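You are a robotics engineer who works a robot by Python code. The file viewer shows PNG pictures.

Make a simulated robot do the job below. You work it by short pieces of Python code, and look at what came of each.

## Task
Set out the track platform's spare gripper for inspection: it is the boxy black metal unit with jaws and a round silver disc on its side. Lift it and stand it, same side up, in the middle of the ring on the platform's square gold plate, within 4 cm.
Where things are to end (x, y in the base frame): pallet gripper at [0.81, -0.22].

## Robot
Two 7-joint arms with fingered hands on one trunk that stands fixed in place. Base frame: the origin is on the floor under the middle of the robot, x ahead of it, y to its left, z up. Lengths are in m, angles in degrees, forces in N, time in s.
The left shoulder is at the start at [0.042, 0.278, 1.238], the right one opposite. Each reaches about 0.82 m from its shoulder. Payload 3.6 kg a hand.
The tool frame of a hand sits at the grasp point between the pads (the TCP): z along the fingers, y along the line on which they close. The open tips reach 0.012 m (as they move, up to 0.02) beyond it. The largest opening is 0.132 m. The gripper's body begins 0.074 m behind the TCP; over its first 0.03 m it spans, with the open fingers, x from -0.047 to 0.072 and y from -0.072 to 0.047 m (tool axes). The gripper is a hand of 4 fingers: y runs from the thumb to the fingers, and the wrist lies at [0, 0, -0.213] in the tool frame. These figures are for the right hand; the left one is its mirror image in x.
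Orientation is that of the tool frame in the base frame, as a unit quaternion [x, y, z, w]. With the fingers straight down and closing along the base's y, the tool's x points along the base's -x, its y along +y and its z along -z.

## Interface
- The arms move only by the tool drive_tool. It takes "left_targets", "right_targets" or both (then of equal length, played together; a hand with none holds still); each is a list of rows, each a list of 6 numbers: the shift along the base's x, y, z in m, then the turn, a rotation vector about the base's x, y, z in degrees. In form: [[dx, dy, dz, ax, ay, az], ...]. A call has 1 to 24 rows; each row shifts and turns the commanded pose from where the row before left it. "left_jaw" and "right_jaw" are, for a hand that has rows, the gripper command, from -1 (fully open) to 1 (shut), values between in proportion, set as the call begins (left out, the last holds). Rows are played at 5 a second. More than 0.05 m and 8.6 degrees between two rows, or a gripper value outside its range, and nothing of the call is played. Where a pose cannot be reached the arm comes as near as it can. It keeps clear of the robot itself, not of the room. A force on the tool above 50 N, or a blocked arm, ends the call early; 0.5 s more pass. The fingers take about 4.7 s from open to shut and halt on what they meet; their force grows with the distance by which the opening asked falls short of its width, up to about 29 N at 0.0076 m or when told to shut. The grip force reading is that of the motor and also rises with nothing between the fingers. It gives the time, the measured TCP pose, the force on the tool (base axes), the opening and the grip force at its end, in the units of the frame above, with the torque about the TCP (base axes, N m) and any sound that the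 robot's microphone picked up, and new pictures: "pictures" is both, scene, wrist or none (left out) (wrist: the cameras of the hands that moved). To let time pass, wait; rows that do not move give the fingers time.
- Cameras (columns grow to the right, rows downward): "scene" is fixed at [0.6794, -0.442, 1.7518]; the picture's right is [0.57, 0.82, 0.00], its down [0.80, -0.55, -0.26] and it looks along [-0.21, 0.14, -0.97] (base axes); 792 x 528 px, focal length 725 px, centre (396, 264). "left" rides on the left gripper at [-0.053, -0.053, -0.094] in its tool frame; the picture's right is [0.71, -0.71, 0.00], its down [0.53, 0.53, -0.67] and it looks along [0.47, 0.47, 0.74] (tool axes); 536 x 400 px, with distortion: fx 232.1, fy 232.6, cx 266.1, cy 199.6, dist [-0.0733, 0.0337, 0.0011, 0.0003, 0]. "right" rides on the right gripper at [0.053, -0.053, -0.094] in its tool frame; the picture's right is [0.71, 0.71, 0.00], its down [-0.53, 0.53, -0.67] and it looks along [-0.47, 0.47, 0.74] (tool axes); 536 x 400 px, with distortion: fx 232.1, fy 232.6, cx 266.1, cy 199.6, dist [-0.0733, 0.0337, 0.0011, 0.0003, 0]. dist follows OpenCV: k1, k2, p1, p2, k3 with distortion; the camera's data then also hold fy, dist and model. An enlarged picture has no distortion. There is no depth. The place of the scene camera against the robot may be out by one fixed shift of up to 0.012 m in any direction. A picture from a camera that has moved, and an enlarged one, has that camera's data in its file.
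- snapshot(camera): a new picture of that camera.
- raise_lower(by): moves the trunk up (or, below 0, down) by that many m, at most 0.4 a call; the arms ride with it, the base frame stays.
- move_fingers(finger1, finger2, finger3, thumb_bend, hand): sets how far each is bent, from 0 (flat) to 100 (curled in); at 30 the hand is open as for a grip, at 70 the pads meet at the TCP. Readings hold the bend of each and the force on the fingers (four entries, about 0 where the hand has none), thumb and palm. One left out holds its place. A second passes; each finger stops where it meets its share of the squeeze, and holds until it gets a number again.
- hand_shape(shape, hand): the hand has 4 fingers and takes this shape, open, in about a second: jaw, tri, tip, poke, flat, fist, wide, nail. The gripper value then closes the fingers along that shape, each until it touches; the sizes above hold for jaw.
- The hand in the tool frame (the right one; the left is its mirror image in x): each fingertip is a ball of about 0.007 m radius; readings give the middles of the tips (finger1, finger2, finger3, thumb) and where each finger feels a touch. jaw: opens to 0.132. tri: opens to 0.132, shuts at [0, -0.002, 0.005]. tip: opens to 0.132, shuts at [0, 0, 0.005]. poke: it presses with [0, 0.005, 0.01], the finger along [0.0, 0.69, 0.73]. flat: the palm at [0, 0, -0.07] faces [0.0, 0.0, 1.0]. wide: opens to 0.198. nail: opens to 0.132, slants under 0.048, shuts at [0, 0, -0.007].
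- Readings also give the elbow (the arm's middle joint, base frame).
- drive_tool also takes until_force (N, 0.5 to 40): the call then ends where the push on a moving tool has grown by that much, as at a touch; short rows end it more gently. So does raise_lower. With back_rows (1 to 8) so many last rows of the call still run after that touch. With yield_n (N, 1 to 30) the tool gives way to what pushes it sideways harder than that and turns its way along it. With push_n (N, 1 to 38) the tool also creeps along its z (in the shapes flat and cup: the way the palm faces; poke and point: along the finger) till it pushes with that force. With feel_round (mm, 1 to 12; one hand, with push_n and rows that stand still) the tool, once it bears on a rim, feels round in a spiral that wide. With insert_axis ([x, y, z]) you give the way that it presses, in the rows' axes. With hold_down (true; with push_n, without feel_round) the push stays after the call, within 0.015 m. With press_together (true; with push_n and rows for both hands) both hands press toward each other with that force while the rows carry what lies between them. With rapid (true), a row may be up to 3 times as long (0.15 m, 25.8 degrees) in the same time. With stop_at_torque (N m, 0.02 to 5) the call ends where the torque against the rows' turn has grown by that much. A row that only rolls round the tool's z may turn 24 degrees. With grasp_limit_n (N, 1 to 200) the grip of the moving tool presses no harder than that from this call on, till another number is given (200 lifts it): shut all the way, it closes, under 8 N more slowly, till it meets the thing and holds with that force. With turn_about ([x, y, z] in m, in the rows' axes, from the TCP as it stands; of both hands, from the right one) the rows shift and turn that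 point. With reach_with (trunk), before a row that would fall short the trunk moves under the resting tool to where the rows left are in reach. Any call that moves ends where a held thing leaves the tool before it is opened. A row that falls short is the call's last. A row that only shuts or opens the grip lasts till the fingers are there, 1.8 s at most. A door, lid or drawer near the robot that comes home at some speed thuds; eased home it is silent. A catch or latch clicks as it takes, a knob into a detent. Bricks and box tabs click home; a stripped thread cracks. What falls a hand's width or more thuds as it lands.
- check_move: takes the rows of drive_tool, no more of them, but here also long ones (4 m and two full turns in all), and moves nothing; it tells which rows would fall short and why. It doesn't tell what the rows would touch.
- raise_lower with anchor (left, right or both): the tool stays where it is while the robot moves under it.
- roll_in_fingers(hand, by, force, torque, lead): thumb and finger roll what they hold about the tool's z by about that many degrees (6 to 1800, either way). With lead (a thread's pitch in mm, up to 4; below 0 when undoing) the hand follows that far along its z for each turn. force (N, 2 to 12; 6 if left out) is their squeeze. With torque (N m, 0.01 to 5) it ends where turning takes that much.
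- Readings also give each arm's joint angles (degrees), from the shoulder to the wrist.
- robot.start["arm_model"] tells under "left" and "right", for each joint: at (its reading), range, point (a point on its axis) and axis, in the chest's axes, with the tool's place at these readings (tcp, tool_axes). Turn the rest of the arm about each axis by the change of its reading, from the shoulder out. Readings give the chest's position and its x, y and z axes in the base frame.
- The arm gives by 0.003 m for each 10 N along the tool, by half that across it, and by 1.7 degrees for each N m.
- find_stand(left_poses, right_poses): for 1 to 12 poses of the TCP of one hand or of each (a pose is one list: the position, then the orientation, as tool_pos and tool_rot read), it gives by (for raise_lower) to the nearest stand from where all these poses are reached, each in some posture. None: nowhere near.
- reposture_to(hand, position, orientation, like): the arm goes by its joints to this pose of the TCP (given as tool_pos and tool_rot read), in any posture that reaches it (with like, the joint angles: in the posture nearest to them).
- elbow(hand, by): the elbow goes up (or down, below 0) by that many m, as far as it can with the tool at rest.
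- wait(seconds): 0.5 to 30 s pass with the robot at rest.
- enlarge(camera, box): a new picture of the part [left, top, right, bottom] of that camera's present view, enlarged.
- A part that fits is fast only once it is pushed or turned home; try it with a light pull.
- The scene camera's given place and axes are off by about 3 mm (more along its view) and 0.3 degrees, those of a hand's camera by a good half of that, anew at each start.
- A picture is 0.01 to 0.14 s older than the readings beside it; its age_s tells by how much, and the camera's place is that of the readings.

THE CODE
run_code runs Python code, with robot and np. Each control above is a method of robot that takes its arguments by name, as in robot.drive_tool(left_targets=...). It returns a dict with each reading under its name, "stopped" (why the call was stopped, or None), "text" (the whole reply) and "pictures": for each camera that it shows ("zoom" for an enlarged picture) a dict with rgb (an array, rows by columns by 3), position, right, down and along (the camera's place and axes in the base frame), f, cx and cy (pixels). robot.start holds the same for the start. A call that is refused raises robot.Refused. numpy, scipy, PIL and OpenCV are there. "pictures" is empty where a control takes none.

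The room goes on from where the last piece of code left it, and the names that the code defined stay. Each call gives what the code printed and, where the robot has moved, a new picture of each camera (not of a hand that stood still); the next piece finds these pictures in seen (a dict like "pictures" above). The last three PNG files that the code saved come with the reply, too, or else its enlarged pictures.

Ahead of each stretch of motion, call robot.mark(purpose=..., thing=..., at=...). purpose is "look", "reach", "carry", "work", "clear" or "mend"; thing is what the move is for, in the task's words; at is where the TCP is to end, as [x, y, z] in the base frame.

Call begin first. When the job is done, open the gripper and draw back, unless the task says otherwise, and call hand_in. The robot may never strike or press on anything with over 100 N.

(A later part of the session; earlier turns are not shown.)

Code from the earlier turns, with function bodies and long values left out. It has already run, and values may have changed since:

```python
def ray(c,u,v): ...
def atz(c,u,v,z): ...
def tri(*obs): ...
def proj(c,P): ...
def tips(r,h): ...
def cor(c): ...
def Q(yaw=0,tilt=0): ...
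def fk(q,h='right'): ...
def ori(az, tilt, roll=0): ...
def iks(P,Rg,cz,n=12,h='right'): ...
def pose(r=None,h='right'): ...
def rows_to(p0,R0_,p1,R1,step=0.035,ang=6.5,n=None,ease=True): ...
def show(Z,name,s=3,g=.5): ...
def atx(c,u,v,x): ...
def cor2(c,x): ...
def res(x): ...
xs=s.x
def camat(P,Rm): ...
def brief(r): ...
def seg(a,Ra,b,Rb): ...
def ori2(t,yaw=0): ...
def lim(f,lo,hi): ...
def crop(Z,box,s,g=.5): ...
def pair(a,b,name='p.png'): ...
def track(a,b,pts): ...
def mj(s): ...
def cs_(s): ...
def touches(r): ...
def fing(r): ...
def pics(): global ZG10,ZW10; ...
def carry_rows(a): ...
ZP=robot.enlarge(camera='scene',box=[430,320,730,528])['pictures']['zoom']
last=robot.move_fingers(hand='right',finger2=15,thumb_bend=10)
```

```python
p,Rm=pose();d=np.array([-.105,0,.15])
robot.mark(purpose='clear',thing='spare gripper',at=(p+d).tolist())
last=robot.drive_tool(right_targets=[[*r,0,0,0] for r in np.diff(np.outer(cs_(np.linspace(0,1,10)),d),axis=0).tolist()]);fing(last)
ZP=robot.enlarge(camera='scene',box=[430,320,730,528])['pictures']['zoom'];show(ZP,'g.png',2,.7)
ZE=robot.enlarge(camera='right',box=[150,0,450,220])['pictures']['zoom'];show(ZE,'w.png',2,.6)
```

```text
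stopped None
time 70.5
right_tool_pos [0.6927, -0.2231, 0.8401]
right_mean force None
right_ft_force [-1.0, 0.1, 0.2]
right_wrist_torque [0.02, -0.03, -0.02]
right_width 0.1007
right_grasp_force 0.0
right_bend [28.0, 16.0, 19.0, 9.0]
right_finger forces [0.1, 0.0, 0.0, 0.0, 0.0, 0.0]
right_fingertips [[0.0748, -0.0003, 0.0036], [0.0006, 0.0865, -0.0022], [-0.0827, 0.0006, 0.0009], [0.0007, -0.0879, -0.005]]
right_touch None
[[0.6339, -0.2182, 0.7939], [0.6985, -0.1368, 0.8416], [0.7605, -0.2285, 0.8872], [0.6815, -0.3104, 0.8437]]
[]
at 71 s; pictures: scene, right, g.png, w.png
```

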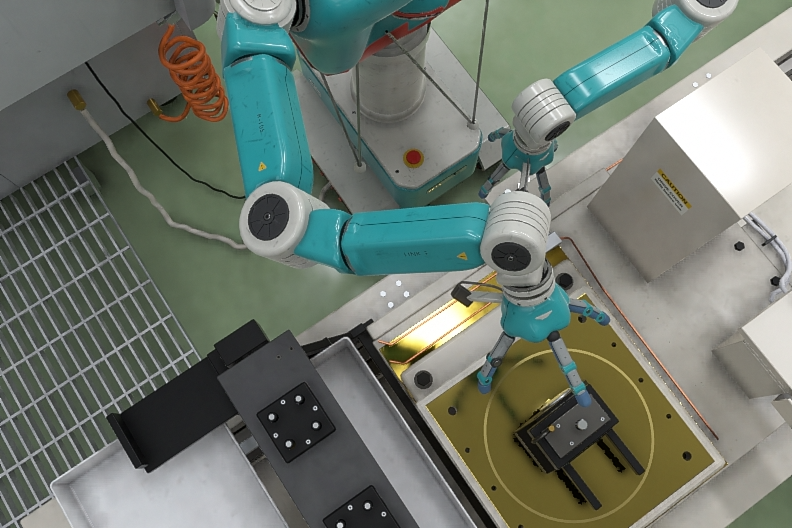

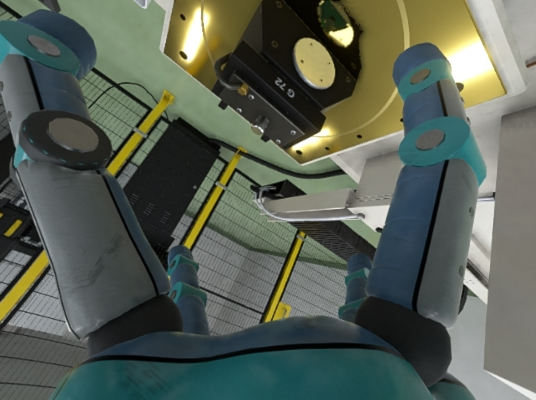

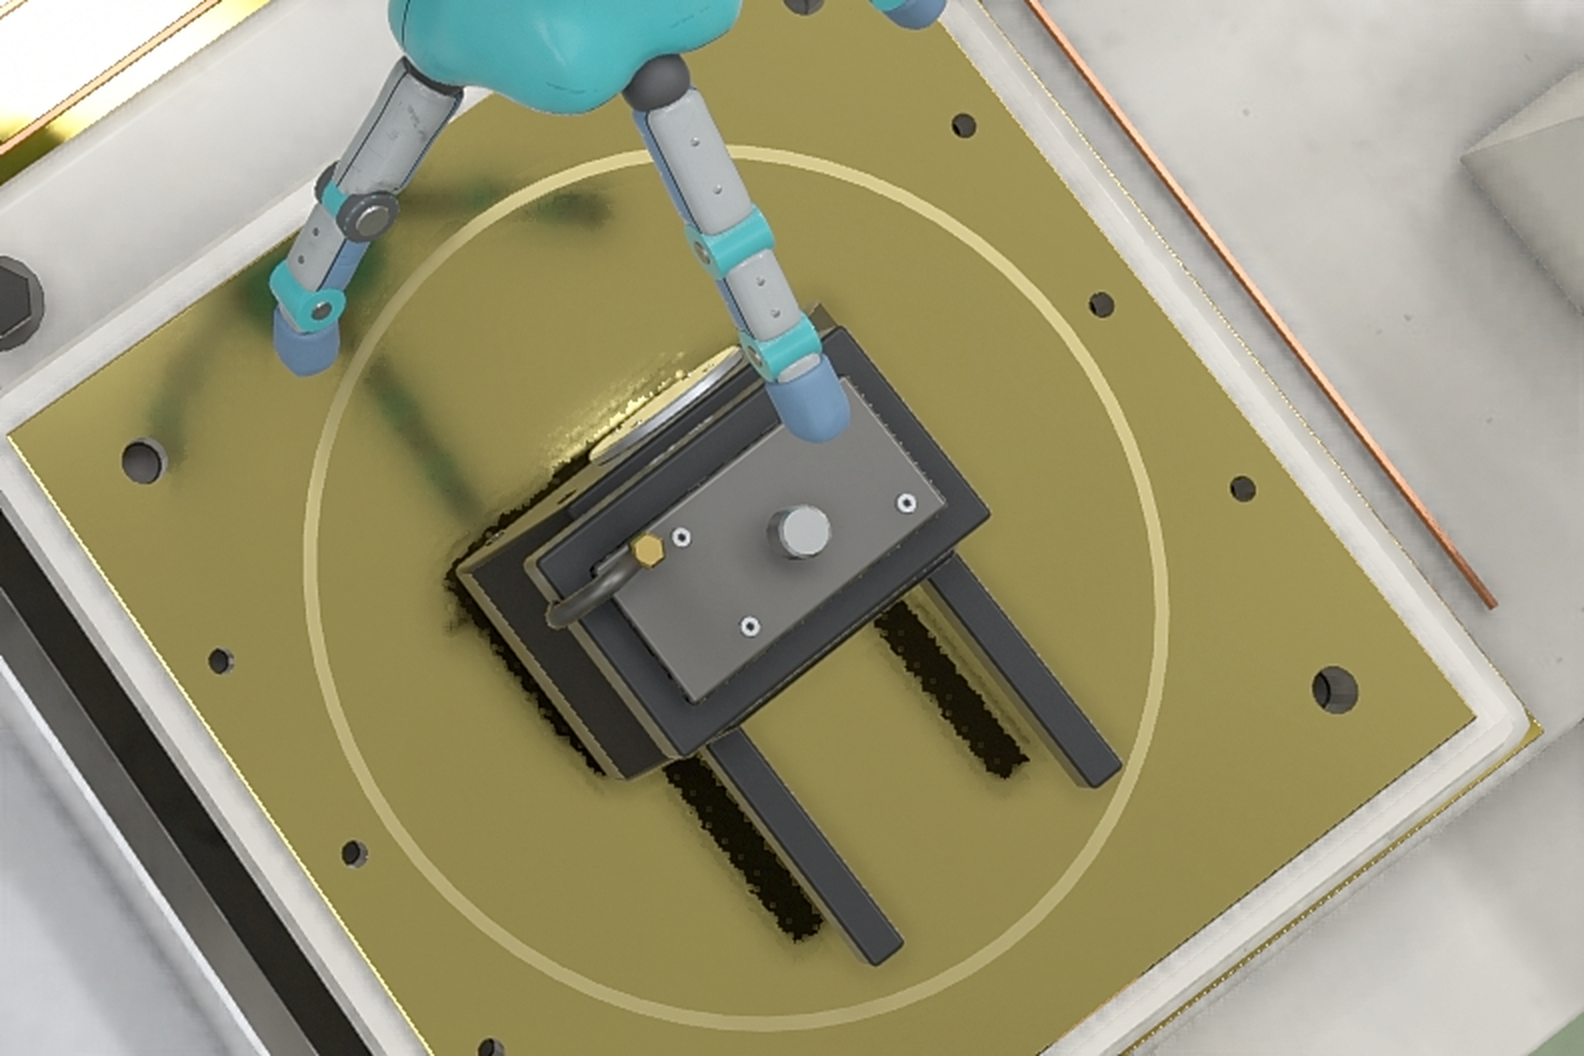

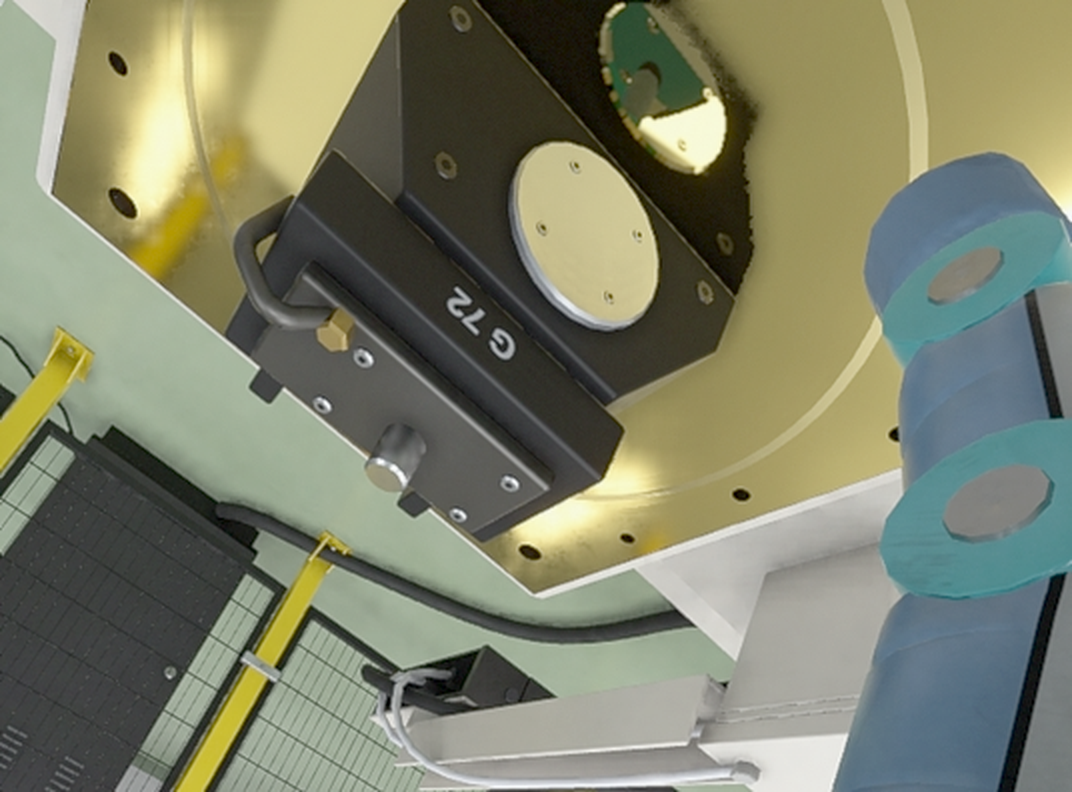

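```python
SP=cor2(ZP,xs)
for k,s,w in (('pin',(805,530),(385,477)),('sD',(681,537),(363,358)),('sC',(750,626),(321,406)),('sB',(907,502),(457,516))):
    print(k,tri((SP,s[0]/2,s[1]/2),(ZE,w[0]/2,w[1]/2)))
print('jaw tips',atz(SP,1108/2,776/2,.683),atz(SP,890/2,954/2,.683),'disc',atz(SP,665/2,405/2,.67),'ring',atz(SP,736/2,587/2,.632))
```

```text
pin (array([ 0.7966, -0.2162,  0.7479]), [0.0003, 0.0003])
sD (array([ 0.7806, -0.2421,  0.7329]), [0.0007, 0.0007])
sC (array([ 0.8096, -0.2413,  0.734 ]), [0.0007, 0.0007])
sB (array([ 0.808 , -0.1853,  0.7337]), [0.0002, 0.0002])
jaw tips [ 0.90492949 -0.17263     0.683     ] [ 0.90757605 -0.2527359   0.683     ] disc [ 0.75399703 -0.20960906  0.67      ] ring [ 0.8107012  -0.21652739  0.632     ]
at 71 s; pictures: none, as the robot has not moved
```

Request:
hand_in()

```text
Handed in.
```

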